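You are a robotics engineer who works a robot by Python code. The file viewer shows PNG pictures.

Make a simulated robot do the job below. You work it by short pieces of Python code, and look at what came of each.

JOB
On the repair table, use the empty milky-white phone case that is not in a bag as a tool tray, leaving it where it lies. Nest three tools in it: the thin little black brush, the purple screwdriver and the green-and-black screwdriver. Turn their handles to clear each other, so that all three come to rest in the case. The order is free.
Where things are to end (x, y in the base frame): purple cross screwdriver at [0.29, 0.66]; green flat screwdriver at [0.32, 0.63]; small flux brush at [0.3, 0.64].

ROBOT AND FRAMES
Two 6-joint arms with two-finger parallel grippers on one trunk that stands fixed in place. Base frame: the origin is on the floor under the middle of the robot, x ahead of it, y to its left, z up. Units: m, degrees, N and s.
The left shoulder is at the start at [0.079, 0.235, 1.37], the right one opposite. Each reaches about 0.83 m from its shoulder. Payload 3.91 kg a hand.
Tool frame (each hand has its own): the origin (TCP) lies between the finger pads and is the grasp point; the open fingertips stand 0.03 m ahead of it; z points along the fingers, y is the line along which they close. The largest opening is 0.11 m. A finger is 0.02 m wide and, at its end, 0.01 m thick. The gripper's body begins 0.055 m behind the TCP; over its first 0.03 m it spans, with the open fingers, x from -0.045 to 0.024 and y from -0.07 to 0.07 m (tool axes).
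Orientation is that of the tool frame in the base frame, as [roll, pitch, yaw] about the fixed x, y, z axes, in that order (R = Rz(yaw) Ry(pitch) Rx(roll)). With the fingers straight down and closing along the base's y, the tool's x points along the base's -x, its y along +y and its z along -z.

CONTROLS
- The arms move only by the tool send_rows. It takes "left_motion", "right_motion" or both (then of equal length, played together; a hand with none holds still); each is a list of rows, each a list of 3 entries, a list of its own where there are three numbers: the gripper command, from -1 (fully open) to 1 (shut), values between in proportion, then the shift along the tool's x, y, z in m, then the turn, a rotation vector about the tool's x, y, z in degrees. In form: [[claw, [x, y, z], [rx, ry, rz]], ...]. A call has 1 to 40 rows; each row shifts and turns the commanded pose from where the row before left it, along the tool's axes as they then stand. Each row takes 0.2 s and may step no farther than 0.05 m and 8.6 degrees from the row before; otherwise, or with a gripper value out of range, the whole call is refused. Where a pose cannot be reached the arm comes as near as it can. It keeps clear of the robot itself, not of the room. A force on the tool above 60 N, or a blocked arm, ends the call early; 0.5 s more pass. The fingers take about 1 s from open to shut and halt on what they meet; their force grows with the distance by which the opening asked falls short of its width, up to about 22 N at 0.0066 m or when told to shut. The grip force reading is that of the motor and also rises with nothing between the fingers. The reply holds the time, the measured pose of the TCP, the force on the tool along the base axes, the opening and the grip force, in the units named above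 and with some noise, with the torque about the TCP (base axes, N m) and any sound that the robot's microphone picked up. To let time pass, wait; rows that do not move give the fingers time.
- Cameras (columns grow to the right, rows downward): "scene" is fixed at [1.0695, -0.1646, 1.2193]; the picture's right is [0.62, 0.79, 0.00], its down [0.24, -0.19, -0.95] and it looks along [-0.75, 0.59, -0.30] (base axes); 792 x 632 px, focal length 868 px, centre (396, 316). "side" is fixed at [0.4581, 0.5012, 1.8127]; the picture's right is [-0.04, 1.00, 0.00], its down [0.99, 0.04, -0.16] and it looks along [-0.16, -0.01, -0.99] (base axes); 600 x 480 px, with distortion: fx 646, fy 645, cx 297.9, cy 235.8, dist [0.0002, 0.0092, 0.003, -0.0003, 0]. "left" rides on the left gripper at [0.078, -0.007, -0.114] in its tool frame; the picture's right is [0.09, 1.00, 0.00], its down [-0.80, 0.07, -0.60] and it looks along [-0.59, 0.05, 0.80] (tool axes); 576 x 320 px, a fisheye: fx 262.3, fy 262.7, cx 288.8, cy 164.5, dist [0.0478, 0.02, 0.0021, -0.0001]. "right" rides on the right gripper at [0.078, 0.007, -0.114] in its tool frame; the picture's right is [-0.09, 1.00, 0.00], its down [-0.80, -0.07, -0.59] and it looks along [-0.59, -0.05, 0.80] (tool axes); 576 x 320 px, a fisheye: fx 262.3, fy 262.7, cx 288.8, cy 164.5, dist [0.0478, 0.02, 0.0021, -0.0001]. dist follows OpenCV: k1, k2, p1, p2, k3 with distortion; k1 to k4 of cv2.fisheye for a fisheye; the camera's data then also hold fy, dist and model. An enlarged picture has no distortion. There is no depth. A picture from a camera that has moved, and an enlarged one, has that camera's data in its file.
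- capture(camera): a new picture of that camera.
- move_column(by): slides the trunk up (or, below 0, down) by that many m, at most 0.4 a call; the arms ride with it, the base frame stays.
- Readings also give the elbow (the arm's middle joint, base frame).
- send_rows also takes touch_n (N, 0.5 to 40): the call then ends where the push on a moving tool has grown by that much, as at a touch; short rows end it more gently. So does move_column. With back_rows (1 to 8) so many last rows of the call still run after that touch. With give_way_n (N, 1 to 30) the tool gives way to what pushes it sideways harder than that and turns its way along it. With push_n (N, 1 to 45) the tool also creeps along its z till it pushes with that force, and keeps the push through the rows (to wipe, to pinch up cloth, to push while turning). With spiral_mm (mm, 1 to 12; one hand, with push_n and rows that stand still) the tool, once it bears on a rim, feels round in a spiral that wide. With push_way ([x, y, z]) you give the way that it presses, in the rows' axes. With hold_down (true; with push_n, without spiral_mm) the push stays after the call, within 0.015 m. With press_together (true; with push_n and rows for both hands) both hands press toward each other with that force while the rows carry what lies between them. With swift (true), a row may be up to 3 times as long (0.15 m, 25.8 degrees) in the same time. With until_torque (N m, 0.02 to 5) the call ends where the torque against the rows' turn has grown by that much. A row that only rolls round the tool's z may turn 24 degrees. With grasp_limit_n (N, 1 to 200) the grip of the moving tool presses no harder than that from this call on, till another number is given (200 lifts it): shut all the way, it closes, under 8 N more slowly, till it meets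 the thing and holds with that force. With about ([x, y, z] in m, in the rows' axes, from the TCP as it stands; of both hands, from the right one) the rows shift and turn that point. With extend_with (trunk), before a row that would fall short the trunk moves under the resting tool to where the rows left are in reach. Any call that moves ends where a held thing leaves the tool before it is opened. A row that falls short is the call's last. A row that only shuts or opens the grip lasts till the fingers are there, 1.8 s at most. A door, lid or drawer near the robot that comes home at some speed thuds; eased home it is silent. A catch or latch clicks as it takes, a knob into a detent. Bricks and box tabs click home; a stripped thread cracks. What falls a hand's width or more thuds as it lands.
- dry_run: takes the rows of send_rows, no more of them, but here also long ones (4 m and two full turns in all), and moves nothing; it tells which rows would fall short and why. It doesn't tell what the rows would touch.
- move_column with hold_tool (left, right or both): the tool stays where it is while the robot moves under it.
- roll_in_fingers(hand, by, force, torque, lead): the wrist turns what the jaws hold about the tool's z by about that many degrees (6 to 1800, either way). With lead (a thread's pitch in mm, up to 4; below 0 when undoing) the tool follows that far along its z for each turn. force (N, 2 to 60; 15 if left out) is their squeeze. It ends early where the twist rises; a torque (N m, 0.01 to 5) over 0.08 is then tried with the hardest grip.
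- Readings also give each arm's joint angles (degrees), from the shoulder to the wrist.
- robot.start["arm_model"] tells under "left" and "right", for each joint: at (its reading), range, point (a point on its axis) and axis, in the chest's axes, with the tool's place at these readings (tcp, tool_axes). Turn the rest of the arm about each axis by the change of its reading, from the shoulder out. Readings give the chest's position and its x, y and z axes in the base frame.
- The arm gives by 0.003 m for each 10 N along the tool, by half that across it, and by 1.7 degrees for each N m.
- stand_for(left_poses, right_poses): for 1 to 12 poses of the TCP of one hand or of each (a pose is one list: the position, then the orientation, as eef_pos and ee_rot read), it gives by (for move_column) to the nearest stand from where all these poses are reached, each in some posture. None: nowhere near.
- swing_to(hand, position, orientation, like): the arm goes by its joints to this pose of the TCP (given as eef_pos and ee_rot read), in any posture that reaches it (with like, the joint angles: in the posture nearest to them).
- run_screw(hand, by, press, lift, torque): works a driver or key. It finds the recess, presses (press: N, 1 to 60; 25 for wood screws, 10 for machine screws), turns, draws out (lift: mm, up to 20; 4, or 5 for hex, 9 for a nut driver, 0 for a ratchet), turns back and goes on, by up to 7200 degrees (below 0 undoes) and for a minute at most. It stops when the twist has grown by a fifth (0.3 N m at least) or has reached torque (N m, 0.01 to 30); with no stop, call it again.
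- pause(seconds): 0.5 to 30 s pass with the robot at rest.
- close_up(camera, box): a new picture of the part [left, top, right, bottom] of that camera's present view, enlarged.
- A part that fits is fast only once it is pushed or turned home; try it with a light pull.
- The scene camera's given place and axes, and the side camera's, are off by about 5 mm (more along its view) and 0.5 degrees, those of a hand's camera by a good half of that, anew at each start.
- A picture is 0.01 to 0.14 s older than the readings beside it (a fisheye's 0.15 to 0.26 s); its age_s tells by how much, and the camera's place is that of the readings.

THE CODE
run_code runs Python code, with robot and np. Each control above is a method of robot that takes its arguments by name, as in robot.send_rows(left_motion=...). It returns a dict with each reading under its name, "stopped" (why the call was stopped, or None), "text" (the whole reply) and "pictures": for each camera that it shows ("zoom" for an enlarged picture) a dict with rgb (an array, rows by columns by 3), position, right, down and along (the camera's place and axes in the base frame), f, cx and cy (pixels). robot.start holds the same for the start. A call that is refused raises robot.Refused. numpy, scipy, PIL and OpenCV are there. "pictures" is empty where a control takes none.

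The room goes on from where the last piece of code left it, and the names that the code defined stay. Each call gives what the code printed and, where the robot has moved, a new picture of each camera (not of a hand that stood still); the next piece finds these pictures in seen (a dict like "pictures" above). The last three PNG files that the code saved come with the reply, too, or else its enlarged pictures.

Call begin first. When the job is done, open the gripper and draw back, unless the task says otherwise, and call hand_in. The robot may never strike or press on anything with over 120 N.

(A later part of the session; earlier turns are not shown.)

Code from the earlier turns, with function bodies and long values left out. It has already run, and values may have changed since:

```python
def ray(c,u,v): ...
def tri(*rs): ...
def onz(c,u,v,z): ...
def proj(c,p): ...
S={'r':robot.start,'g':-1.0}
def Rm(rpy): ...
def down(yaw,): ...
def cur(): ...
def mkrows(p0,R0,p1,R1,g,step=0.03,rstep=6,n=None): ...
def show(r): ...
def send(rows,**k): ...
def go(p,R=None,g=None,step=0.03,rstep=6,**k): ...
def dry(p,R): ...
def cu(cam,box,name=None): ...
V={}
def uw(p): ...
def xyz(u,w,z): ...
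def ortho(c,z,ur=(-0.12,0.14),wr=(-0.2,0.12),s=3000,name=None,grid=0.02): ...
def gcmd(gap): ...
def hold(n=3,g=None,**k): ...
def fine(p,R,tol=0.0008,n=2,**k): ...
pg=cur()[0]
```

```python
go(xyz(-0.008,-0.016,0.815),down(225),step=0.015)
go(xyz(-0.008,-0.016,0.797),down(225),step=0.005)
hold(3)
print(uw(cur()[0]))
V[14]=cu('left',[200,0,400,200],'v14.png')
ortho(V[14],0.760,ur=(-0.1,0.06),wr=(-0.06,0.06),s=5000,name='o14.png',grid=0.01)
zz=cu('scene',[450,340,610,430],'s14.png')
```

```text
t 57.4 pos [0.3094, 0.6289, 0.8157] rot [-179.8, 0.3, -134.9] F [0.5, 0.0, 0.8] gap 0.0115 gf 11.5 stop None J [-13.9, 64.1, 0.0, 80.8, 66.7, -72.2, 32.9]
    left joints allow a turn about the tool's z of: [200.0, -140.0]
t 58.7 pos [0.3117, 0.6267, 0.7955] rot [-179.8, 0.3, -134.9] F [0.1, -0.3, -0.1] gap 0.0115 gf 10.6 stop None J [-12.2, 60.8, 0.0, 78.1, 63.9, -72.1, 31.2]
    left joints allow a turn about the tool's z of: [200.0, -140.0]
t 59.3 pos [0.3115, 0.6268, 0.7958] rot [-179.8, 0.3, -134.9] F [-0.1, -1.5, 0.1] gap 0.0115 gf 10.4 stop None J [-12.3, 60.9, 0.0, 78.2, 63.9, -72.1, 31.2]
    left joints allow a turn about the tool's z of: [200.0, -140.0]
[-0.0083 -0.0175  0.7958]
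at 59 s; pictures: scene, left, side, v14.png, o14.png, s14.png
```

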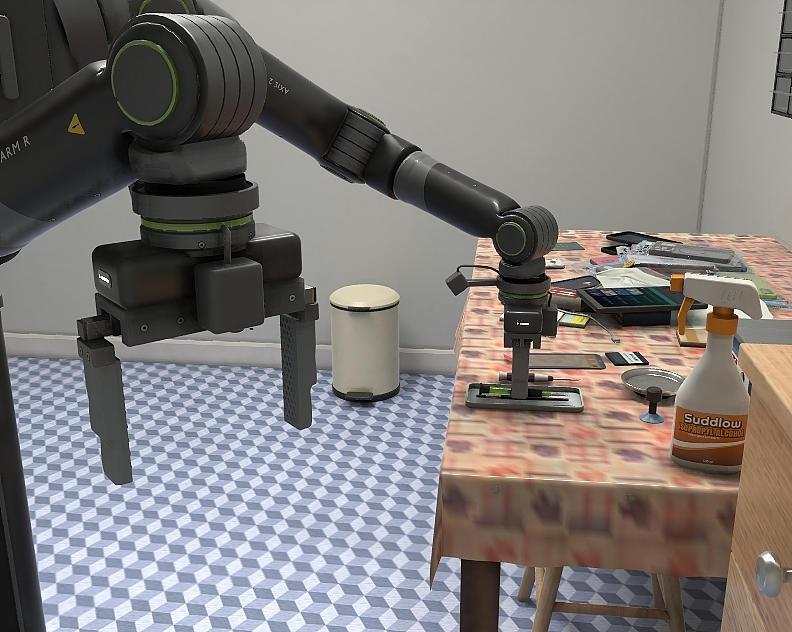

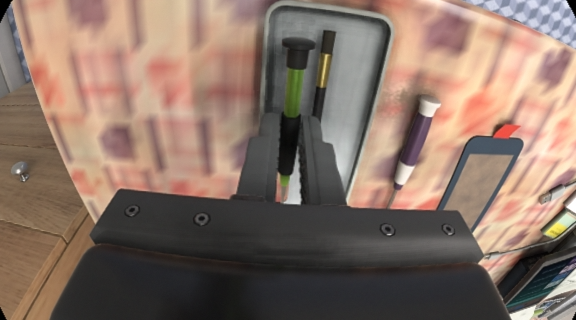

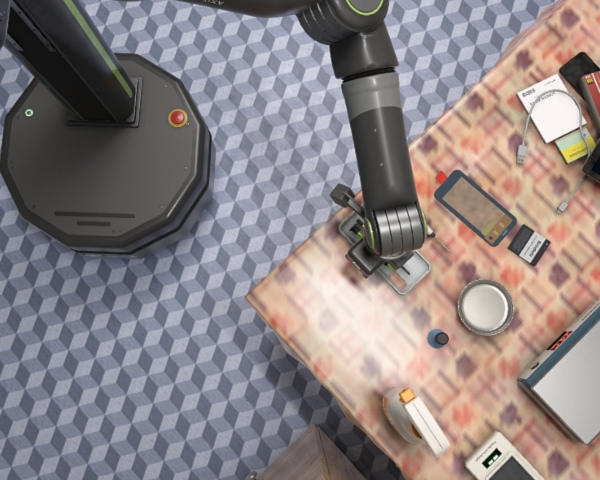

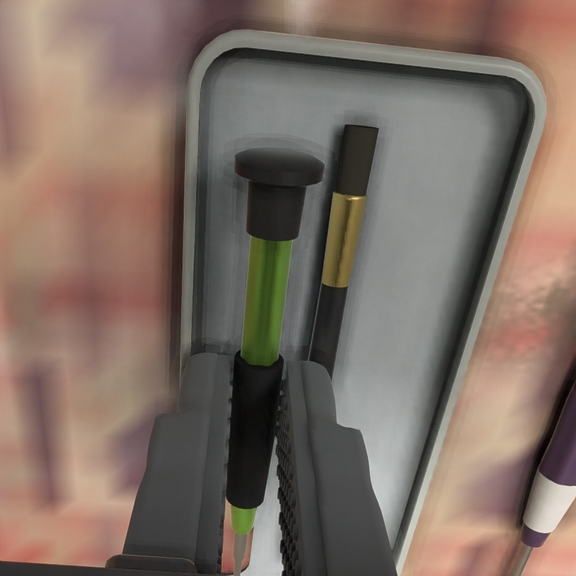

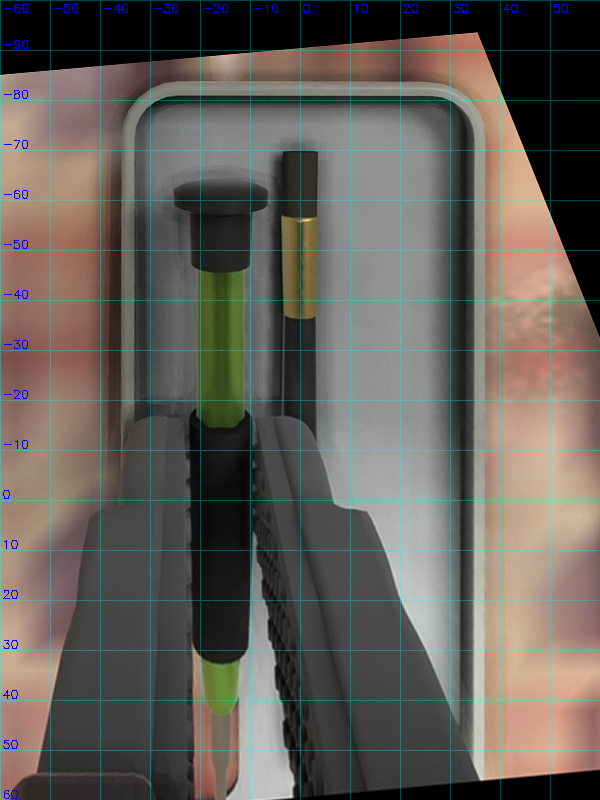

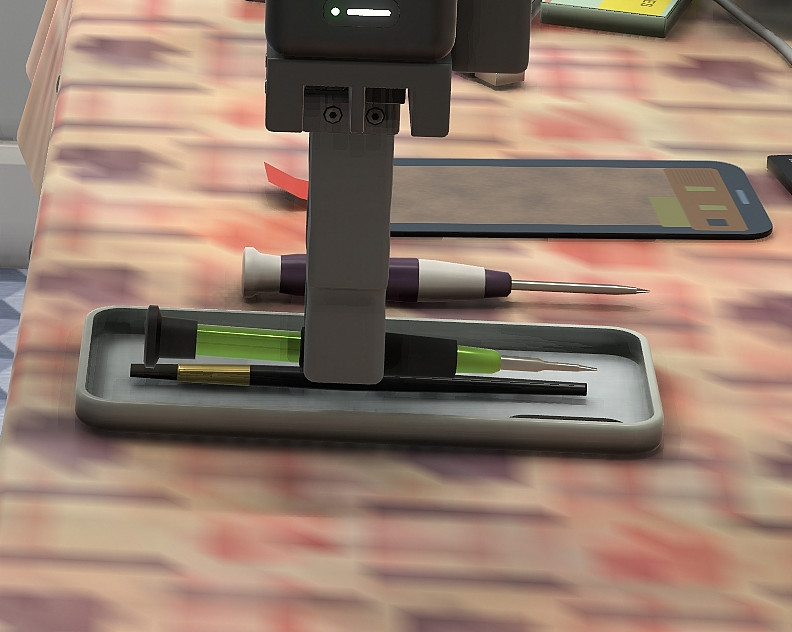

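```python
send([[1.0,[0,0.0004,0.001],[0,0,0]]]*3+[[1.0,[0,0,0.0008],[0,0,0]]]*4,touch_n=2.5)
hold(2)
print(uw(cur()[0]))
V[15]=cu('left',[230,20,360,160],'v15.png')
zz=cu('scene',[450,340,610,430],'s15.png')
```

```text
t 60.9 pos [0.3105, 0.627, 0.7906] rot [-179.9, 0.3, -134.9] F [0.1, -0.1, -0.2] gap 0.0115 gf 10.6 stop None J [-11.9, 60.1, 0.0, 77.1, 63.3, -71.9, 30.4]
    left joints allow a turn about the tool's z of: [200.0, -140.0]
t 61.4 pos [0.3106, 0.6269, 0.7907] rot [-179.8, 0.3, -134.9] F [-0.5, 0.0, 0.0] gap 0.0115 gf 11.1 stop None J [-11.9, 60.1, 0.0, 77.1, 63.3, -71.9, 30.4]
    left joints allow a turn about the tool's z of: [200.0, -140.0]
[-0.0088 -0.0168  0.7907]
at 61 s; pictures: scene, left, side, v15.png, s15.png
```

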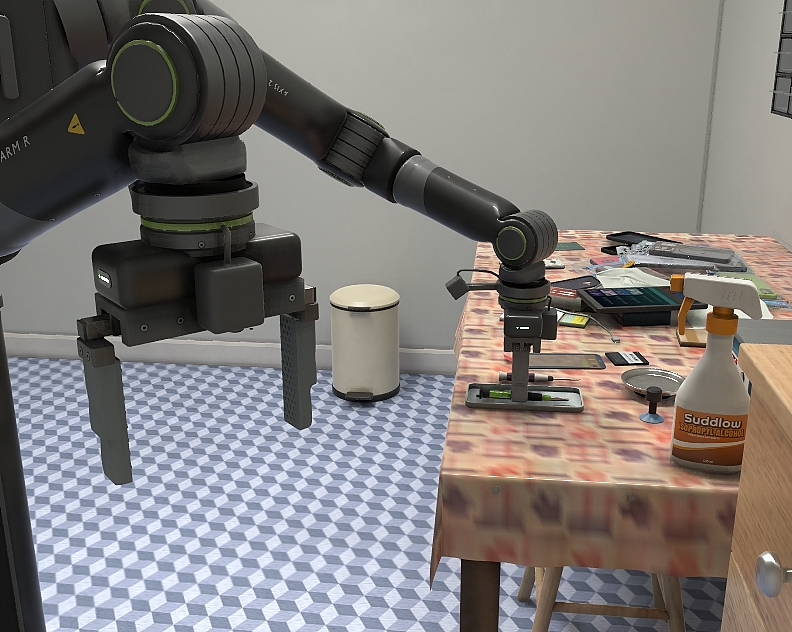

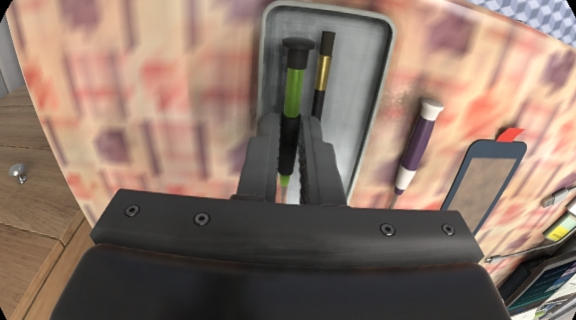

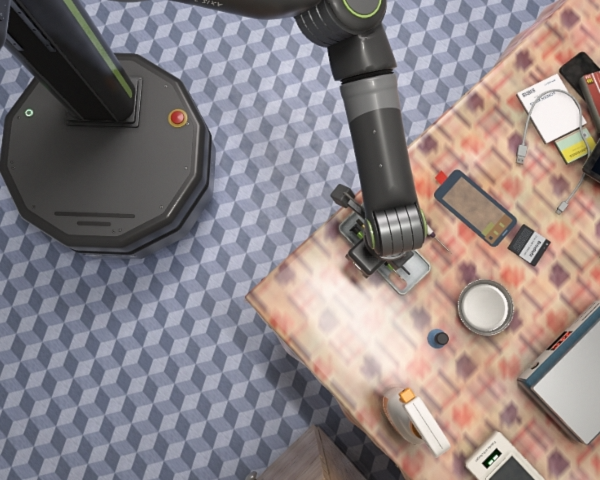

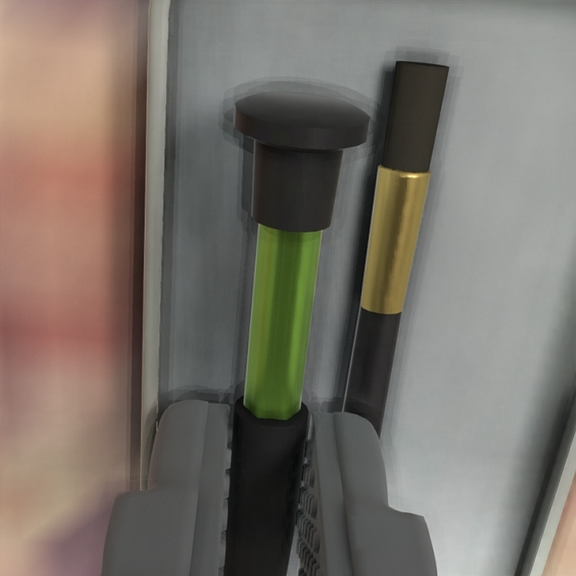

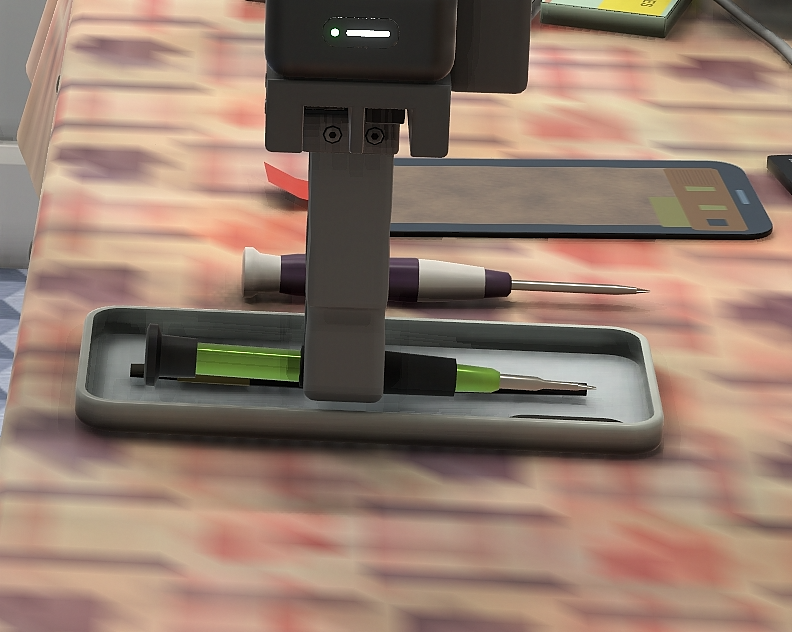

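```python
send([[1.0,[0,0.0003,0.0005],[0,0,0]]]*3,touch_n=2.5)
print(uw(cur()[0]))
hold(5,g=gcmd(0.0152))
send([[S['g'],[0,0,-0.003],[0,0,0]]]*4+[[S['g'],[0,0,-0.012],[0,0,0]]]*3)
hold(3,g=gcmd(0.05))
V[16]=cu('left',[200,0,400,200],'v16.png')
zz=cu('scene',[450,340,610,430],'s16.png')
```

```text
t 62.4 pos [0.309, 0.6276, 0.7885] rot [-179.8, 0.3, -134.9] F [0.7, 0.1, 0.0] gap 0.0115 gf 11.0 stop None J [-11.9, 59.9, 0.0, 76.9, 63.2, -71.8, 30.2]
    left joints allow a turn about the tool's z of: [200.0, -140.0]
[-0.0095 -0.0151  0.7885]
t 63.5 pos [0.3095, 0.6278, 0.7881] rot [-179.8, 0.1, -135.5] F [0.0, -0.2, -1.1] gap 0.0153 gf 0.0 stop None J [-11.7, 59.8, 0.0, 76.6, 63.1, -71.9, 29.6]
    left joints allow a turn about the tool's z of: [200.0, -140.0]
t 65.3 pos [0.308, 0.6282, 0.8368] rot [-179.9, 0.2, -135.5] F [0.3, -0.3, -0.7] gap 0.0153 gf 0.0 stop None J [-15.7, 67.7, 0.0, 83.7, 69.9, -72.1, 34.5]
    left joints allow a turn about the tool's z of: [200.0, -130.0]
t 66.4 pos [0.3085, 0.6284, 0.8364] rot [-179.9, 0.0, -135.5] F [-0.1, -1.1, -0.6] gap 0.0504 gf 0.0 stop None J [-15.5, 67.6, 0.0, 83.5, 69.9, -72.3, 34.4]
    left joints allow a turn about the tool's z of: [200.0, -130.0]
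at 66 s; pictures: scene, left, side, v16.png, s16.png
```

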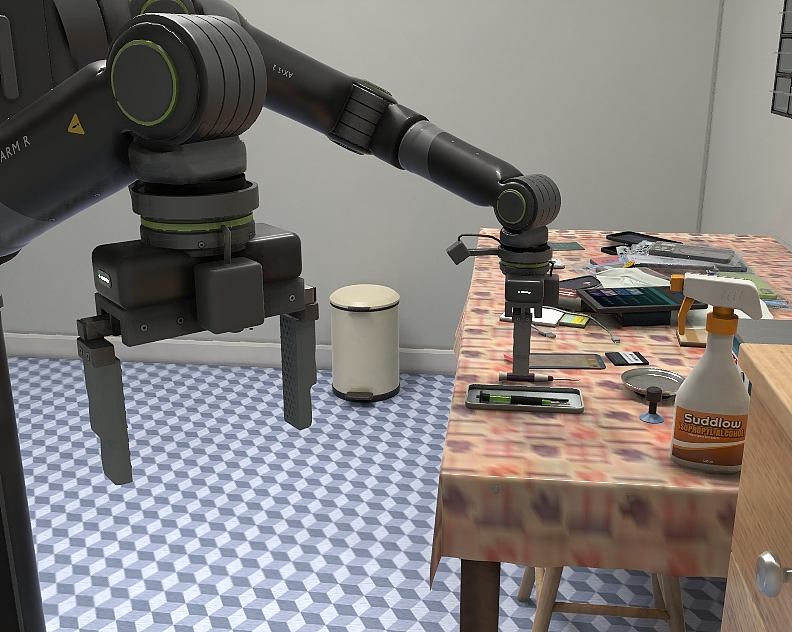

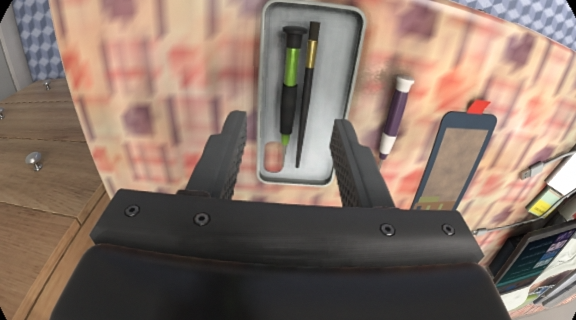

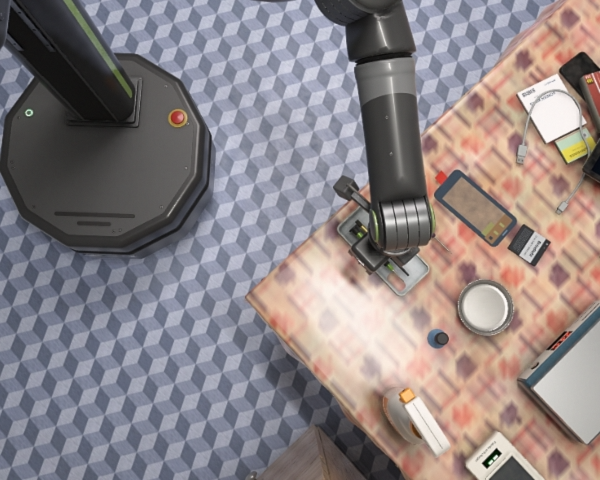

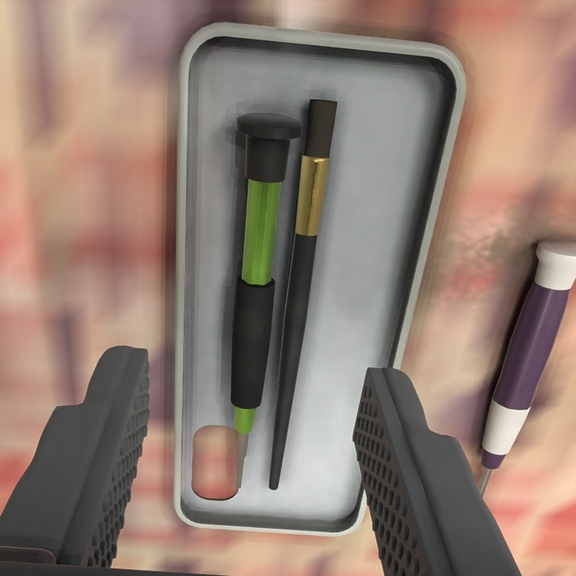

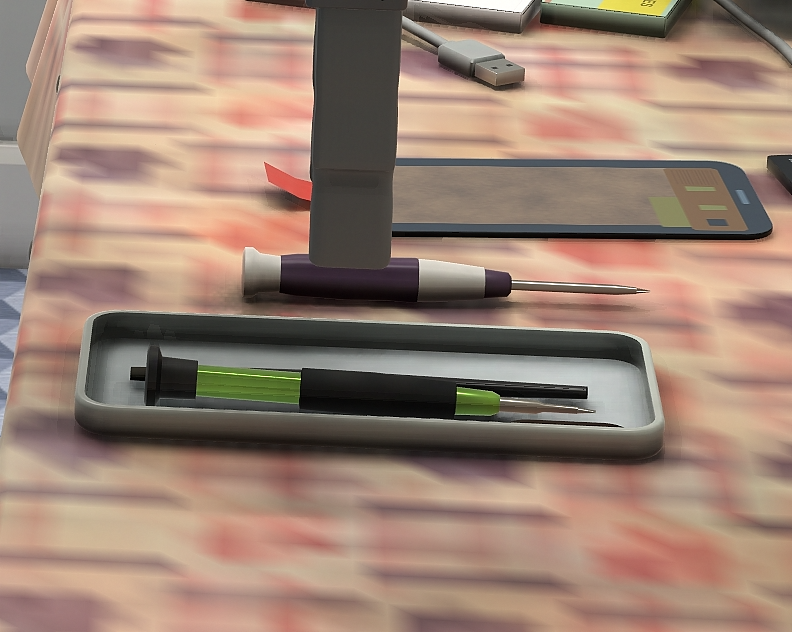

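```python
ortho(V[16],0.759,ur=(-0.1,0.09),wr=(-0.06,0.06),s=4500,name='o16.png',grid=0.01)
go(xyz(0.0,0.074,0.835),down(225),step=0.02,g=gcmd(0.03))
go(xyz(0.0,0.074,0.812),down(225),step=0.01)
hold(3)
print(uw(cur()[0]))
V[17]=cu('left',[190,0,400,210],'v17.png')
ortho(V[17],0.7565,ur=(-0.06,0.1),wr=(0.02,0.13),s=5000,name='o17.png',grid=0.01)
```

```text
t 68.0 pos [0.254, 0.6981, 0.835] rot [179.9, 0.0, -134.9] F [-0.2, -0.6, -0.3] gap 0.0302 gf 0.1 stop None J [-22.3, 72.6, 0.0, 72.2, 81.1, -64.3, 20.4]
    left joints allow a turn about the tool's z of: [190.0, -150.0]
t 69.1 pos [0.2516, 0.6962, 0.8121] rot [179.9, 0.0, -134.9] F [-0.2, 0.4, -0.5] gap 0.0302 gf 0.1 stop None J [-19.9, 68.7, 0.0, 69.6, 77.4, -64.7, 19.0]
    left joints allow a turn about the tool's z of: [190.0, -150.0]
t 69.8 pos [0.2513, 0.6962, 0.8122] rot [179.9, 0.0, -134.9] F [-0.6, 0.3, -0.2] gap 0.0302 gf 0.1 stop None J [-19.9, 68.7, 0.0, 69.7, 77.4, -64.6, 19.0]
    left joints allow a turn about the tool's z of: [190.0, -150.0]
[-0.0018  0.0742  0.8122]
at 70 s; pictures: scene, left, side, o16.png, v17.png, o17.png
```

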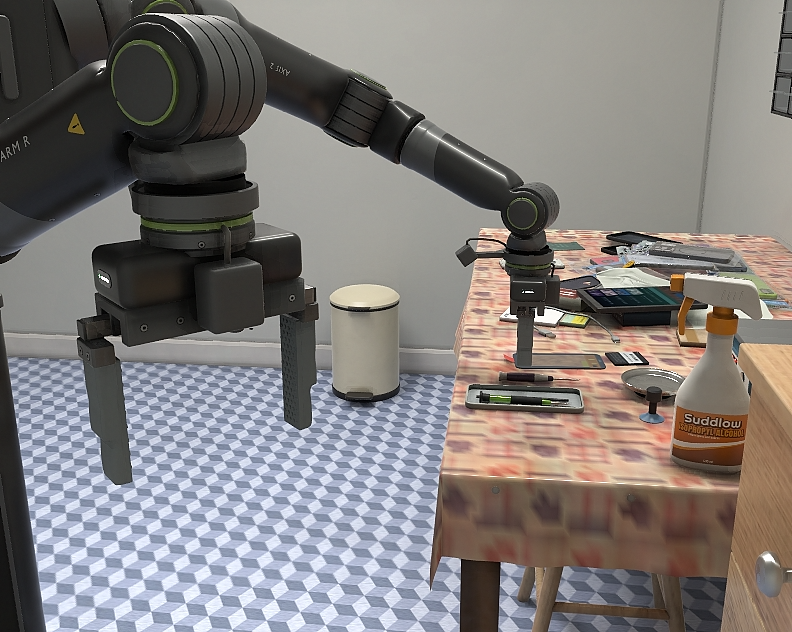

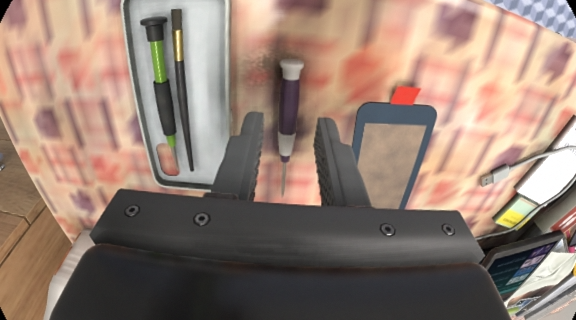

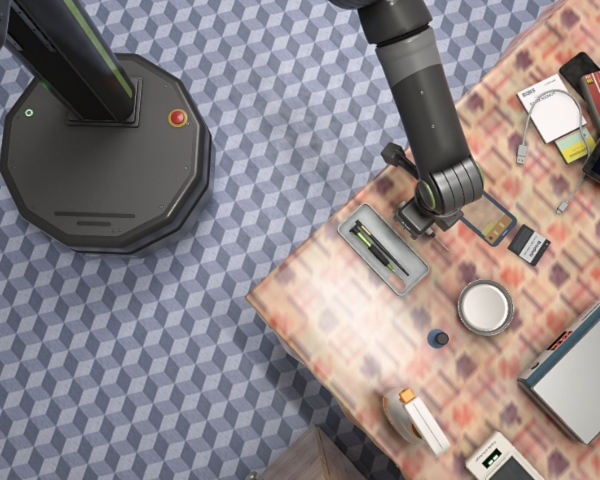

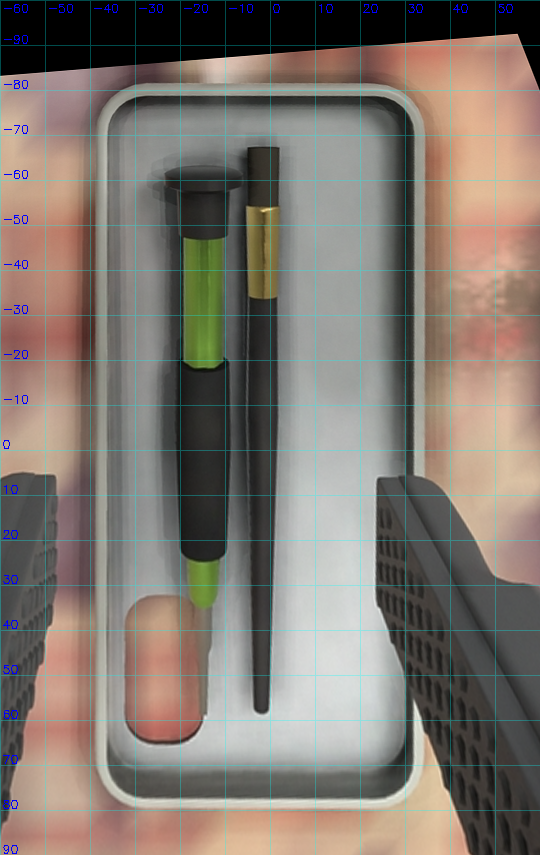

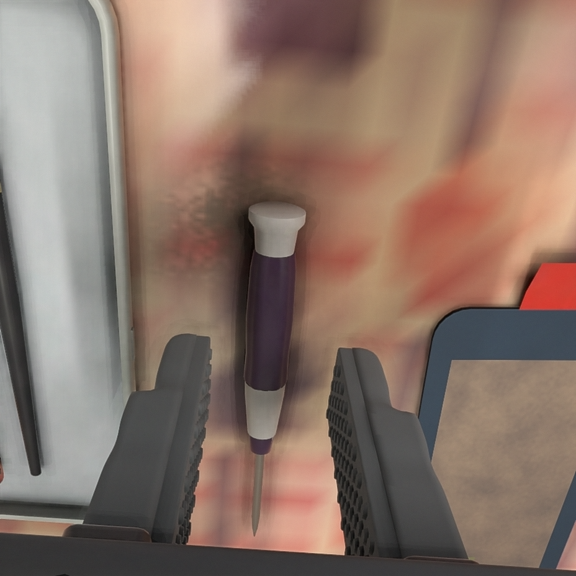

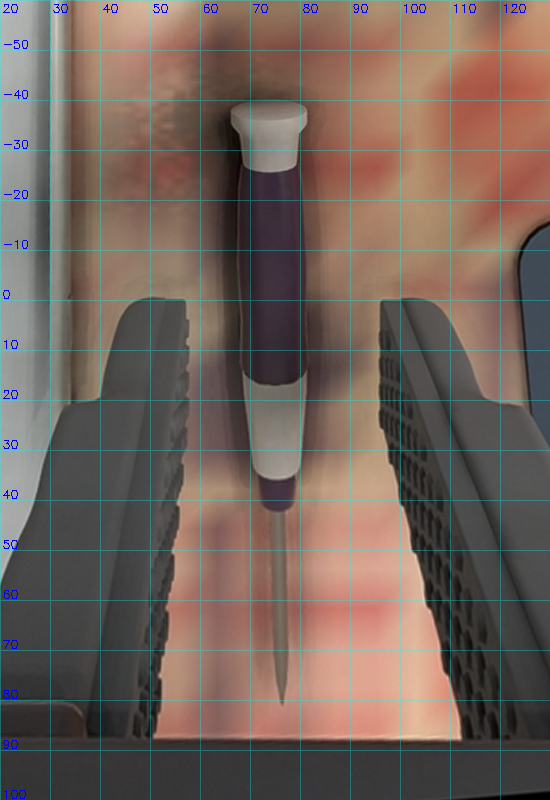

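```python
go(xyz(0.0,0.0745,0.793),down(226.2),step=0.006,g=gcmd(0.028))
go(xyz(0.0,0.0745,0.7835),down(226.2),step=0.002,touch_n=4)
hold(2,g=gcmd(0.021))
p=uw(cur()[0]);print(p)
if abs(p[2]-0.7835)>0.0008:
    send([[S['g'],[0,0,float(p[2]-0.7835)],[0,0,0]],[S['g'],[0,0,0],[0,0,0]]]); print(uw(cur()[0]))
hold(4,g=1.0,grasp_limit_n=12)
pg=cur()[0];print(uw(pg))
send([[1.0,[0,0,-0.004],[0,0,0]]]*2+[[1.0,[0,0,-0.008],[0,0,0]]]*4)
V[18]=cu('left',[200,0,380,200],'v18.png')
zz=cu('scene',[460,320,620,410],'s18.png')
p0,R0=cur()
print(robot.dry_run(left_motion=mkrows(p0,R0,xyz(0.014,0.016,0.84),down(135),1.0)+mkrows(xyz(0.014,0.016,0.84),down(135),xyz(0.014,0.016,0.785),down(45),1.0))['text'])
```

```text
t 71.1 pos [0.2534, 0.6979, 0.7926] rot [179.9, -0.3, -134.0] F [-0.2, 0.8, -0.1] gap 0.0283 gf 0.1 stop None J [-16.8, 65.4, 0.0, 65.6, 74.8, -65.5, 17.4]
    left joints allow a turn about the tool's z of: [190.0, -150.0]
t 72.7 pos [0.2528, 0.6971, 0.7844] rot [180.0, 0.0, -133.6] F [0.4, 0.4, 0.1] gap 0.0283 gf 0.0 stop None J [-16.1, 64.1, 0.0, 64.4, 73.6, -64.9, 17.0]
    left joints allow a turn about the tool's z of: [180.0, -150.0]
t 74.4 pos [0.2527, 0.6973, 0.7836] rot [-180.0, 0.2, -133.4] F [-0.2, -0.3, -0.5] gap 0.0261 gf 0.0 stop None J [-16.3, 64.2, 0.0, 64.8, 73.5, -64.7, 17.4]
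    left joints allow a turn about the tool's z of: [180.0, -150.0]
[0.     0.074  0.7836]
t 76.0 pos [0.2528, 0.6978, 0.7838] rot [180.0, 0.3, -133.3] F [0.0, 0.6, 0.1] gap 0.0126 gf 10.8 stop None J [-16.4, 64.2, 0.0, 64.8, 73.5, -64.4, 17.4]
    left joints allow a turn about the tool's z of: [180.0, -150.0]
[0.0004 0.0742 0.7838]
t 77.6 pos [0.2525, 0.6979, 0.823] rot [180.0, 0.3, -133.3] F [0.5, 0.0, -0.3] gap 0.0126 gf 10.7 stop None J [-21.7, 70.8, 0.0, 71.4, 79.4, -63.9, 21.5]
    left joints allow a turn about the tool's z of: [190.0, -150.0]
every row is in reach
at 78 s; pictures: scene, left, side, v18.png, s18.png
```

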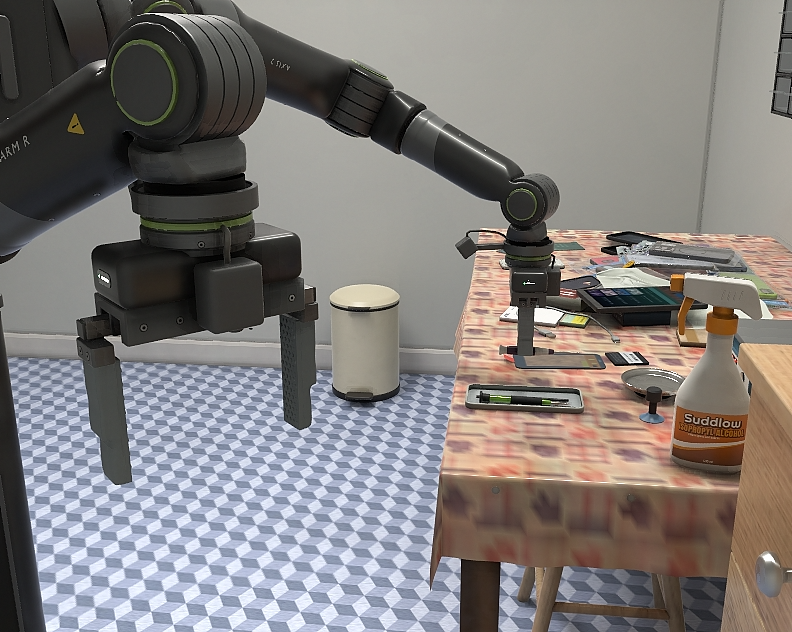

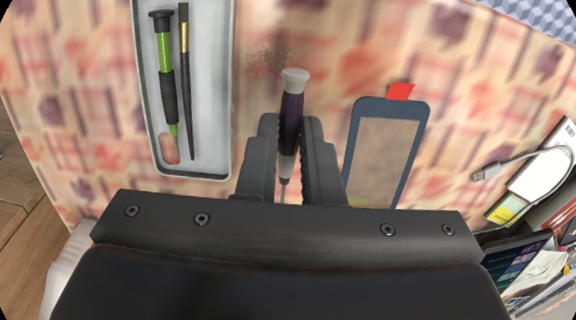

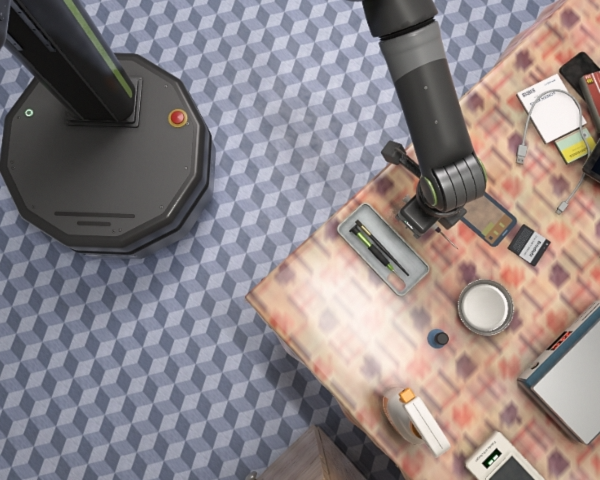

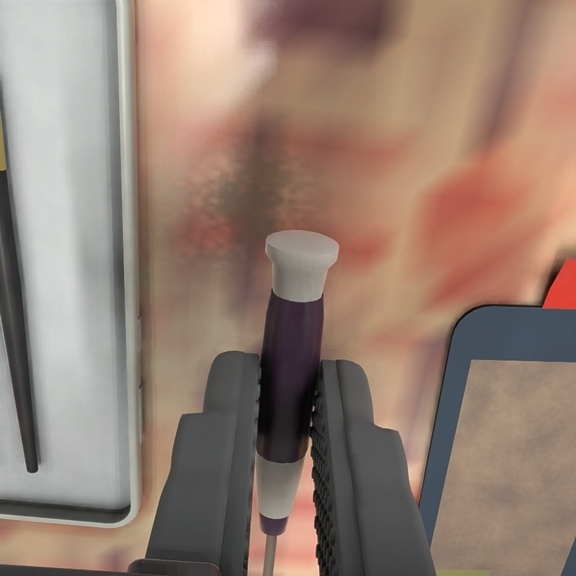

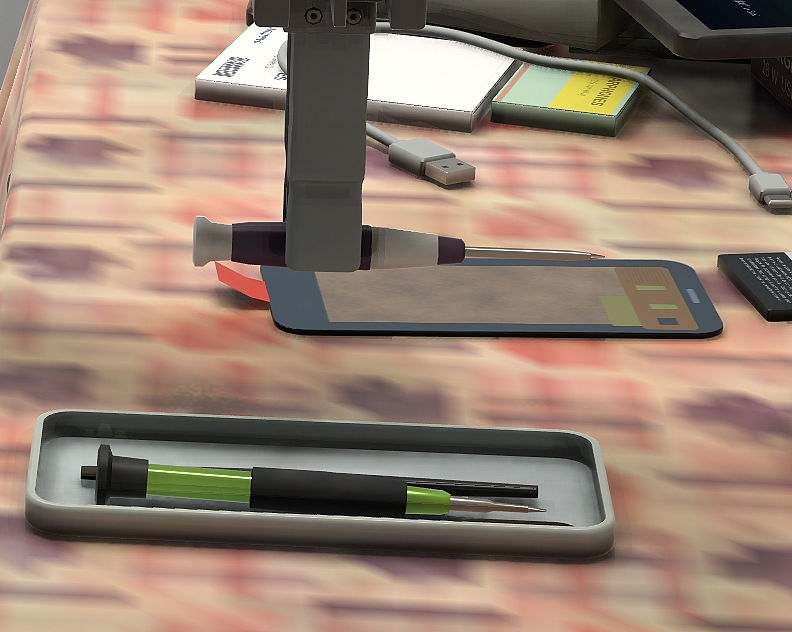

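```python
go(xyz(0.010,0.03,0.84),down(226),step=0.015)
go(xyz(0.014,0.015,0.84),down(135),rstep=6)
go(xyz(0.014,0.015,0.84),down(45),rstep=6)
go(xyz(0.014,0.015,0.805),down(45),step=0.008)
hold(3)
print(uw(cur()[0]))
V[19]=cu('left',[180,0,380,200],'v19.png')
ortho(V[19],0.759,ur=(-0.07,0.1),wr=(-0.06,0.06),s=5000,name='o19.png',grid=0.01)
zz=cu('scene',[450,340,610,430],'s19.png')
```

```text
t 79.0 pos [0.2904, 0.6729, 0.8408] rot [-179.8, -0.2, -134.3] F [-0.5, -0.3, 1.4] gap 0.0126 gf 10.8 stop None J [-16.7, 70.7, 0.0, 75.4, 76.1, -69.7, 26.7]
    left joints allow a turn about the tool's z of: [190.0, -140.0]
t 82.5 pos [0.3028, 0.6661, 0.8402] rot [179.9, 0.1, 135.2] F [0.1, 0.3, 0.3] gap 0.0126 gf 10.8 stop None J [-14.4, 69.1, 0.0, 75.9, 73.3, -71.2, -62.2]
    left joints allow a turn about the tool's z of: [110.0, -230.0]
t 86.2 pos [0.3055, 0.6643, 0.8391] rot [180.0, 0.0, 44.8] F [-0.5, 0.6, 0.1] gap 0.0126 gf 10.8 stop None J [-14.0, 68.9, 0.0, 75.9, 73.0, -71.7, -152.5]
    left joints allow a turn about the tool's z of: [20.0, -320.0]
t 87.5 pos [0.305, 0.6656, 0.8051] rot [180.0, 0.0, 44.9] F [0.1, -0.5, 0.3] gap 0.0126 gf 10.6 stop None J [-11.1, 63.6, 0.0, 71.0, 68.3, -71.2, -155.7]
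    left joints allow a turn about the tool's z of: [10.0, -320.0]
t 88.2 pos [0.3054, 0.6658, 0.8051] rot [180.0, 0.0, 44.9] F [0.2, 0.1, 0.2] gap 0.0126 gf 10.5 stop None J [-11.0, 63.5, 0.0, 70.9, 68.2, -71.3, -155.8]
    left joints allow a turn about the tool's z of: [10.0, -320.0]
[0.015  0.0144 0.8051]
at 88 s; pictures: scene, left, side, v19.png, o19.png, s19.png
```

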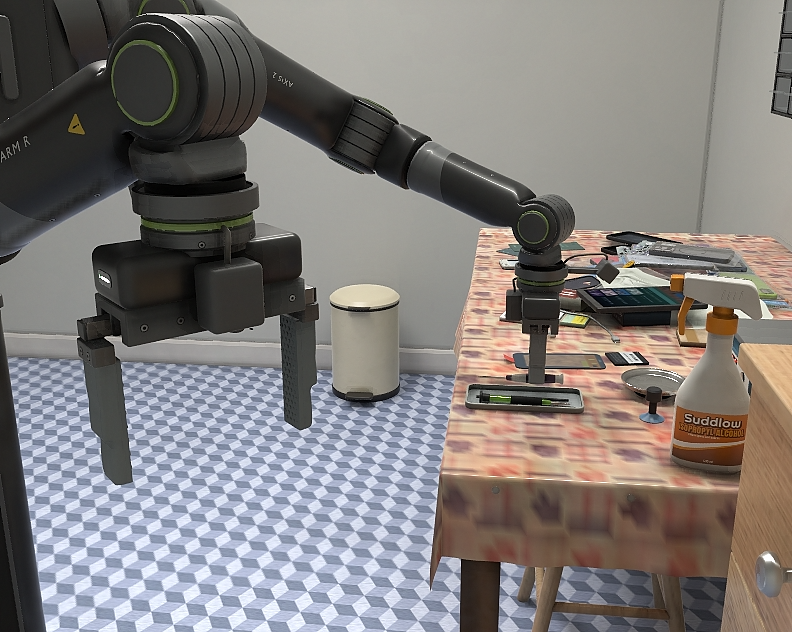

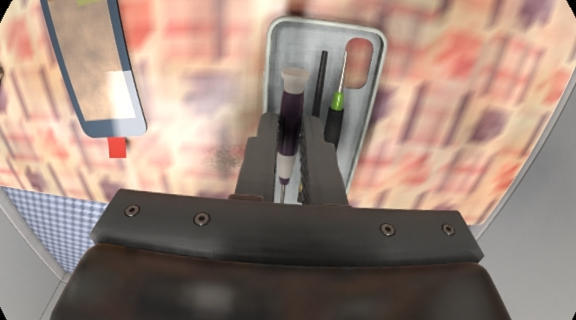

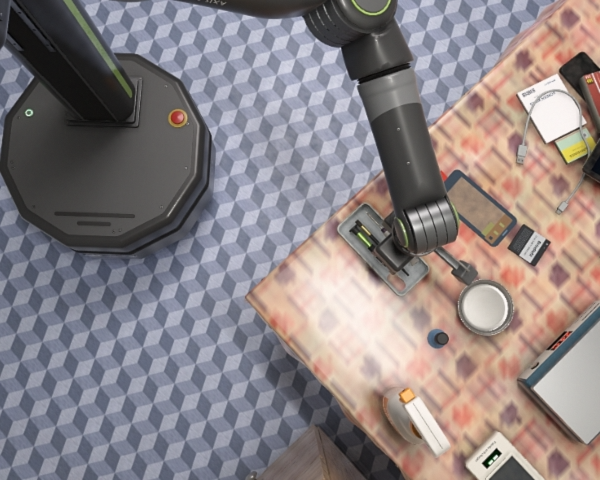

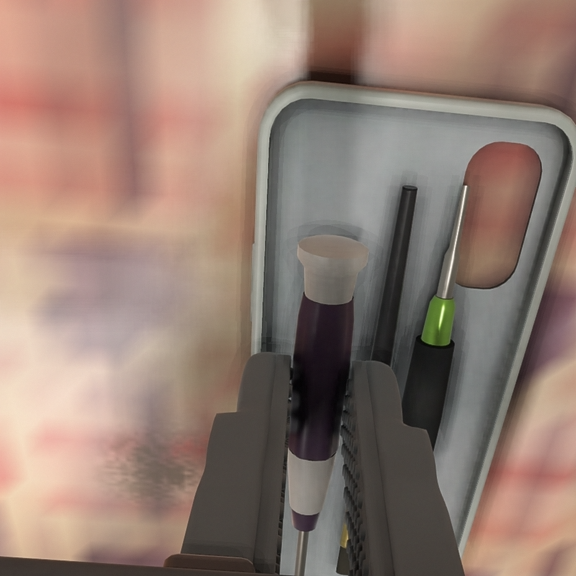

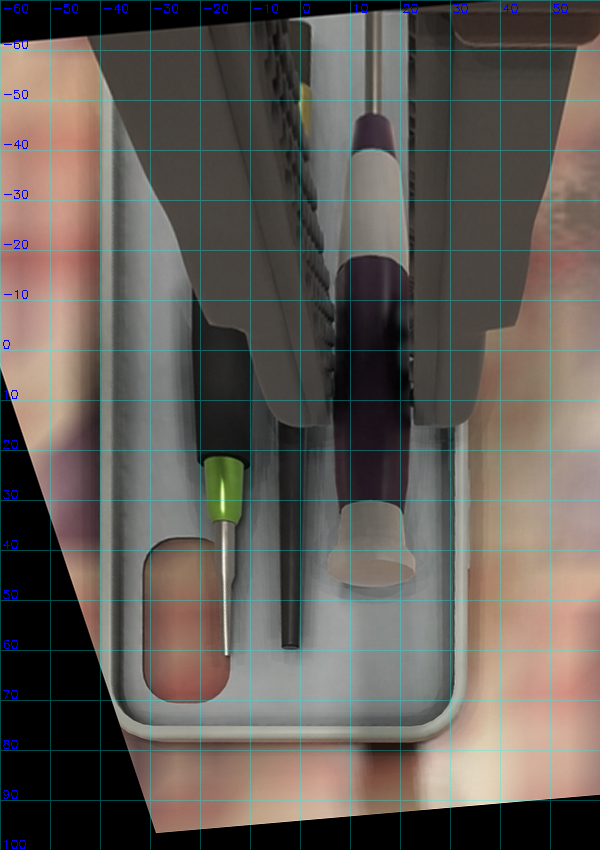

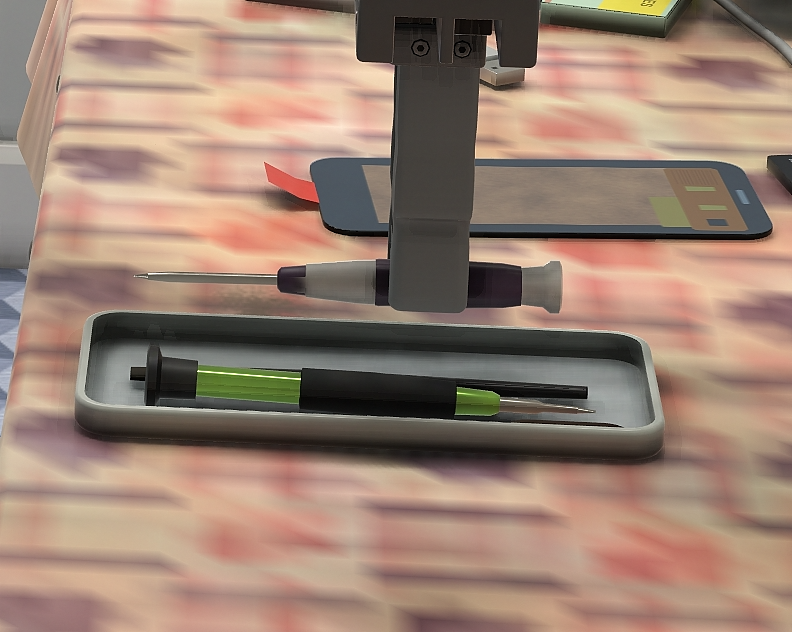

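```python
go(xyz(0.0145,0.0138,0.794),down(45),step=0.003)
hold(2)
p=uw(cur()[0]);print(p)
go(xyz(0.0145,0.0138,0.7885),down(45),step=0.0008,touch_n=2.5)
hold(2)
print(uw(cur()[0]))
V[20]=cu('left',[230,20,380,170],'v20.png')
zz=cu('scene',[450,340,610,430],'s20.png')
```

```text
t 89.3 pos [0.3046, 0.6644, 0.7931] rot [180.0, 0.0, 44.9] F [1.4, -0.2, -0.8] gap 0.0126 gf 11.4 stop None J [-10.1, 61.9, 0.0, 69.3, 66.8, -71.0, -156.9]
    left joints allow a turn about the tool's z of: [10.0, -330.0]
t 89.8 pos [0.3047, 0.6643, 0.7933] rot [180.0, 0.0, 44.9] F [0.5, -0.8, -0.2] gap 0.0126 gf 11.4 stop None J [-10.1, 61.9, 0.0, 69.3, 66.8, -71.0, -156.8]
    left joints allow a turn about the tool's z of: [10.0, -330.0]
[0.0134 0.0139 0.7933]
t 91.4 pos [0.3068, 0.666, 0.7907] rot [180.0, 0.1, 45.4] F [-0.6, -0.2, 0.3] gap 0.0126 gf 10.9 stop None J [-9.2, 61.2, 0.0, 68.1, 66.2, -71.1, -157.1]
    left joints allow a turn about the tool's z of: [10.0, -330.0]
t 91.9 pos [0.3067, 0.666, 0.7908] rot [180.0, 0.1, 45.4] F [0.1, 0.0, -0.6] gap 0.0126 gf 11.3 stop None J [-9.3, 61.2, 0.0, 68.1, 66.2, -71.1, -157.1]
    left joints allow a turn about the tool's z of: [10.0, -330.0]
[0.0161 0.0136 0.7908]
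at 92 s; pictures: scene, left, side, v20.png, s20.png
```

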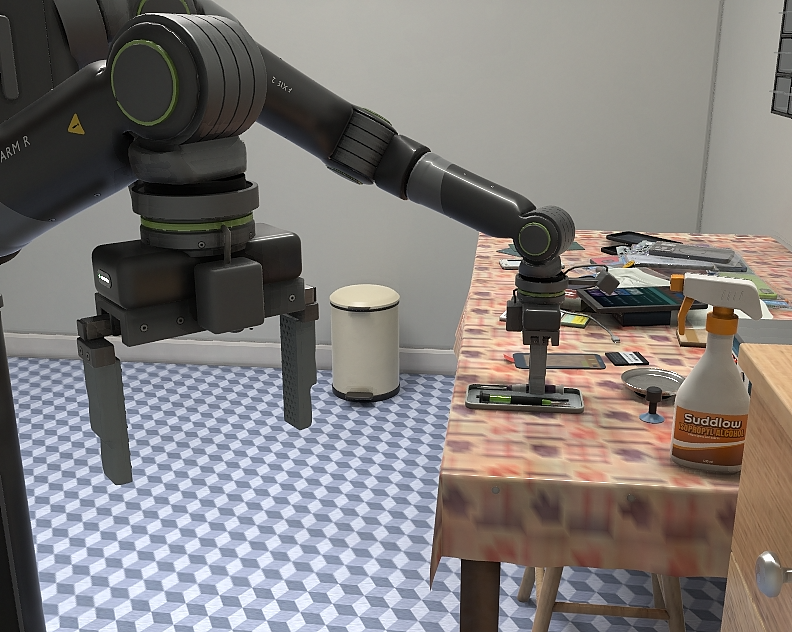

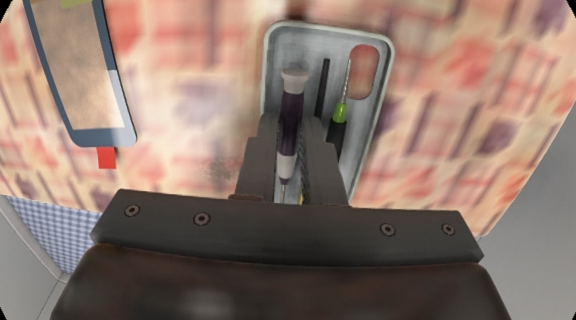

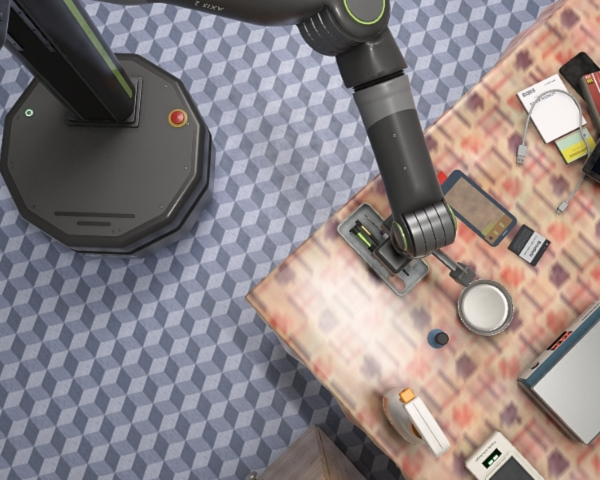

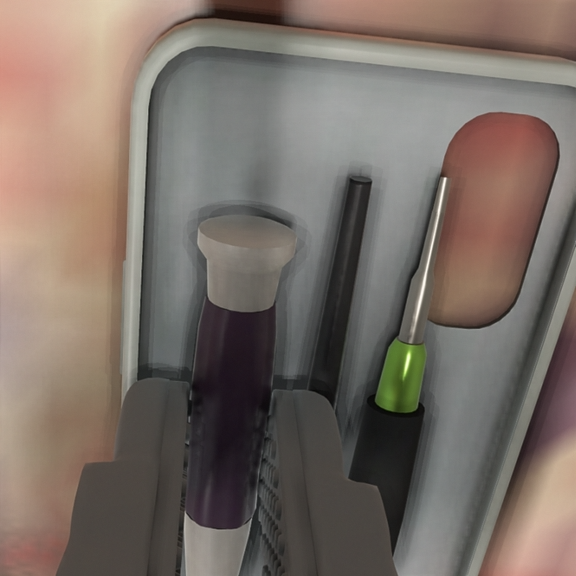

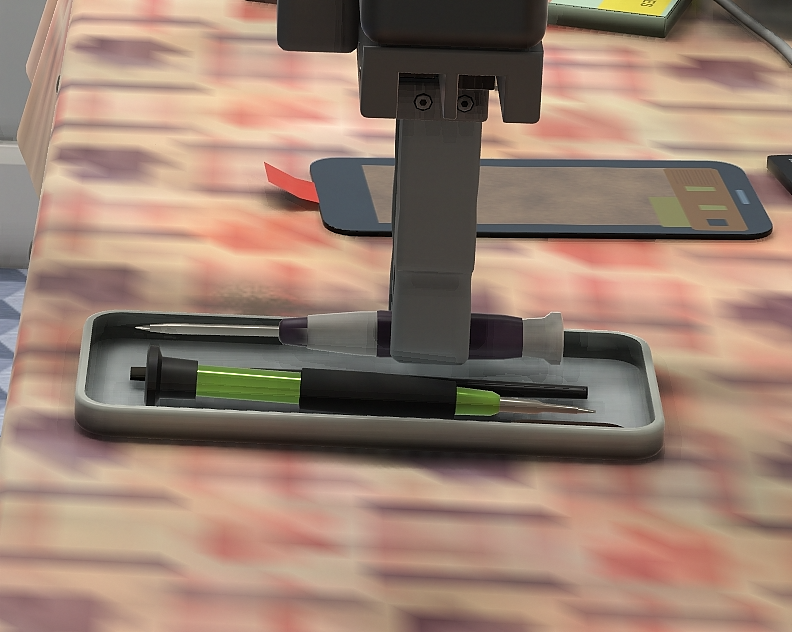

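```python
send([[1.0,[0,0,0.0005],[0,0,0]]]*4,touch_n=2.5)
print(uw(cur()[0]))
hold(5,g=gcmd(0.0165))
send([[S['g'],[0,0,-0.003],[0,0,0]]]*4+[[S['g'],[0,0,-0.012],[0,0,0]]]*4)
hold(3,g=gcmd(0.09))
V[21]=cu('left',[190,0,400,210],'v21.png')
ortho(V[21],0.759,ur=(-0.09,0.1),wr=(-0.06,0.06),s=4500,name='o21.png',grid=0.01)
zz=cu('scene',[450,340,610,430],'s21.png')
```

```text
t 93.1 pos [0.3056, 0.6668, 0.7875] rot [180.0, 0.1, 45.4] F [0.3, 0.5, -0.2] gap 0.0126 gf 11.2 stop None J [-9.0, 60.9, 0.0, 67.5, 66.0, -71.0, -157.5]
    left joints allow a turn about the tool's z of: [10.0, -330.0]
[0.0158 0.015  0.7875]
t 94.7 pos [0.3054, 0.6666, 0.787] rot [180.0, 0.0, 45.4] F [-0.8, -0.4, -0.1] gap 0.0165 gf 0.0 stop None J [-9.1, 60.8, 0.0, 67.6, 65.9, -70.8, -157.4]
    left joints allow a turn about the tool's z of: [10.0, -330.0]
t 96.9 pos [0.3062, 0.6663, 0.8471] rot [-179.9, 0.0, 45.4] F [-1.1, 0.9, -0.1] gap 0.0165 gf 0.1 stop None J [-14.3, 70.1, 0.0, 76.5, 74.0, -71.8, -151.5]
    left joints allow a turn about the tool's z of: [20.0, -320.0]
t 98.6 pos [0.3058, 0.6644, 0.8471] rot [-179.8, -0.1, 45.5] F [-0.5, -0.7, -0.6] gap 0.0894 gf 0.0 stop None J [-14.5, 70.3, 0.0, 76.7, 74.1, -71.6, -151.4]
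    left joints allow a turn about the tool's z of: [20.0, -320.0]
at 99 s; pictures: scene, left, side, v21.png, o21.png, s21.png
```

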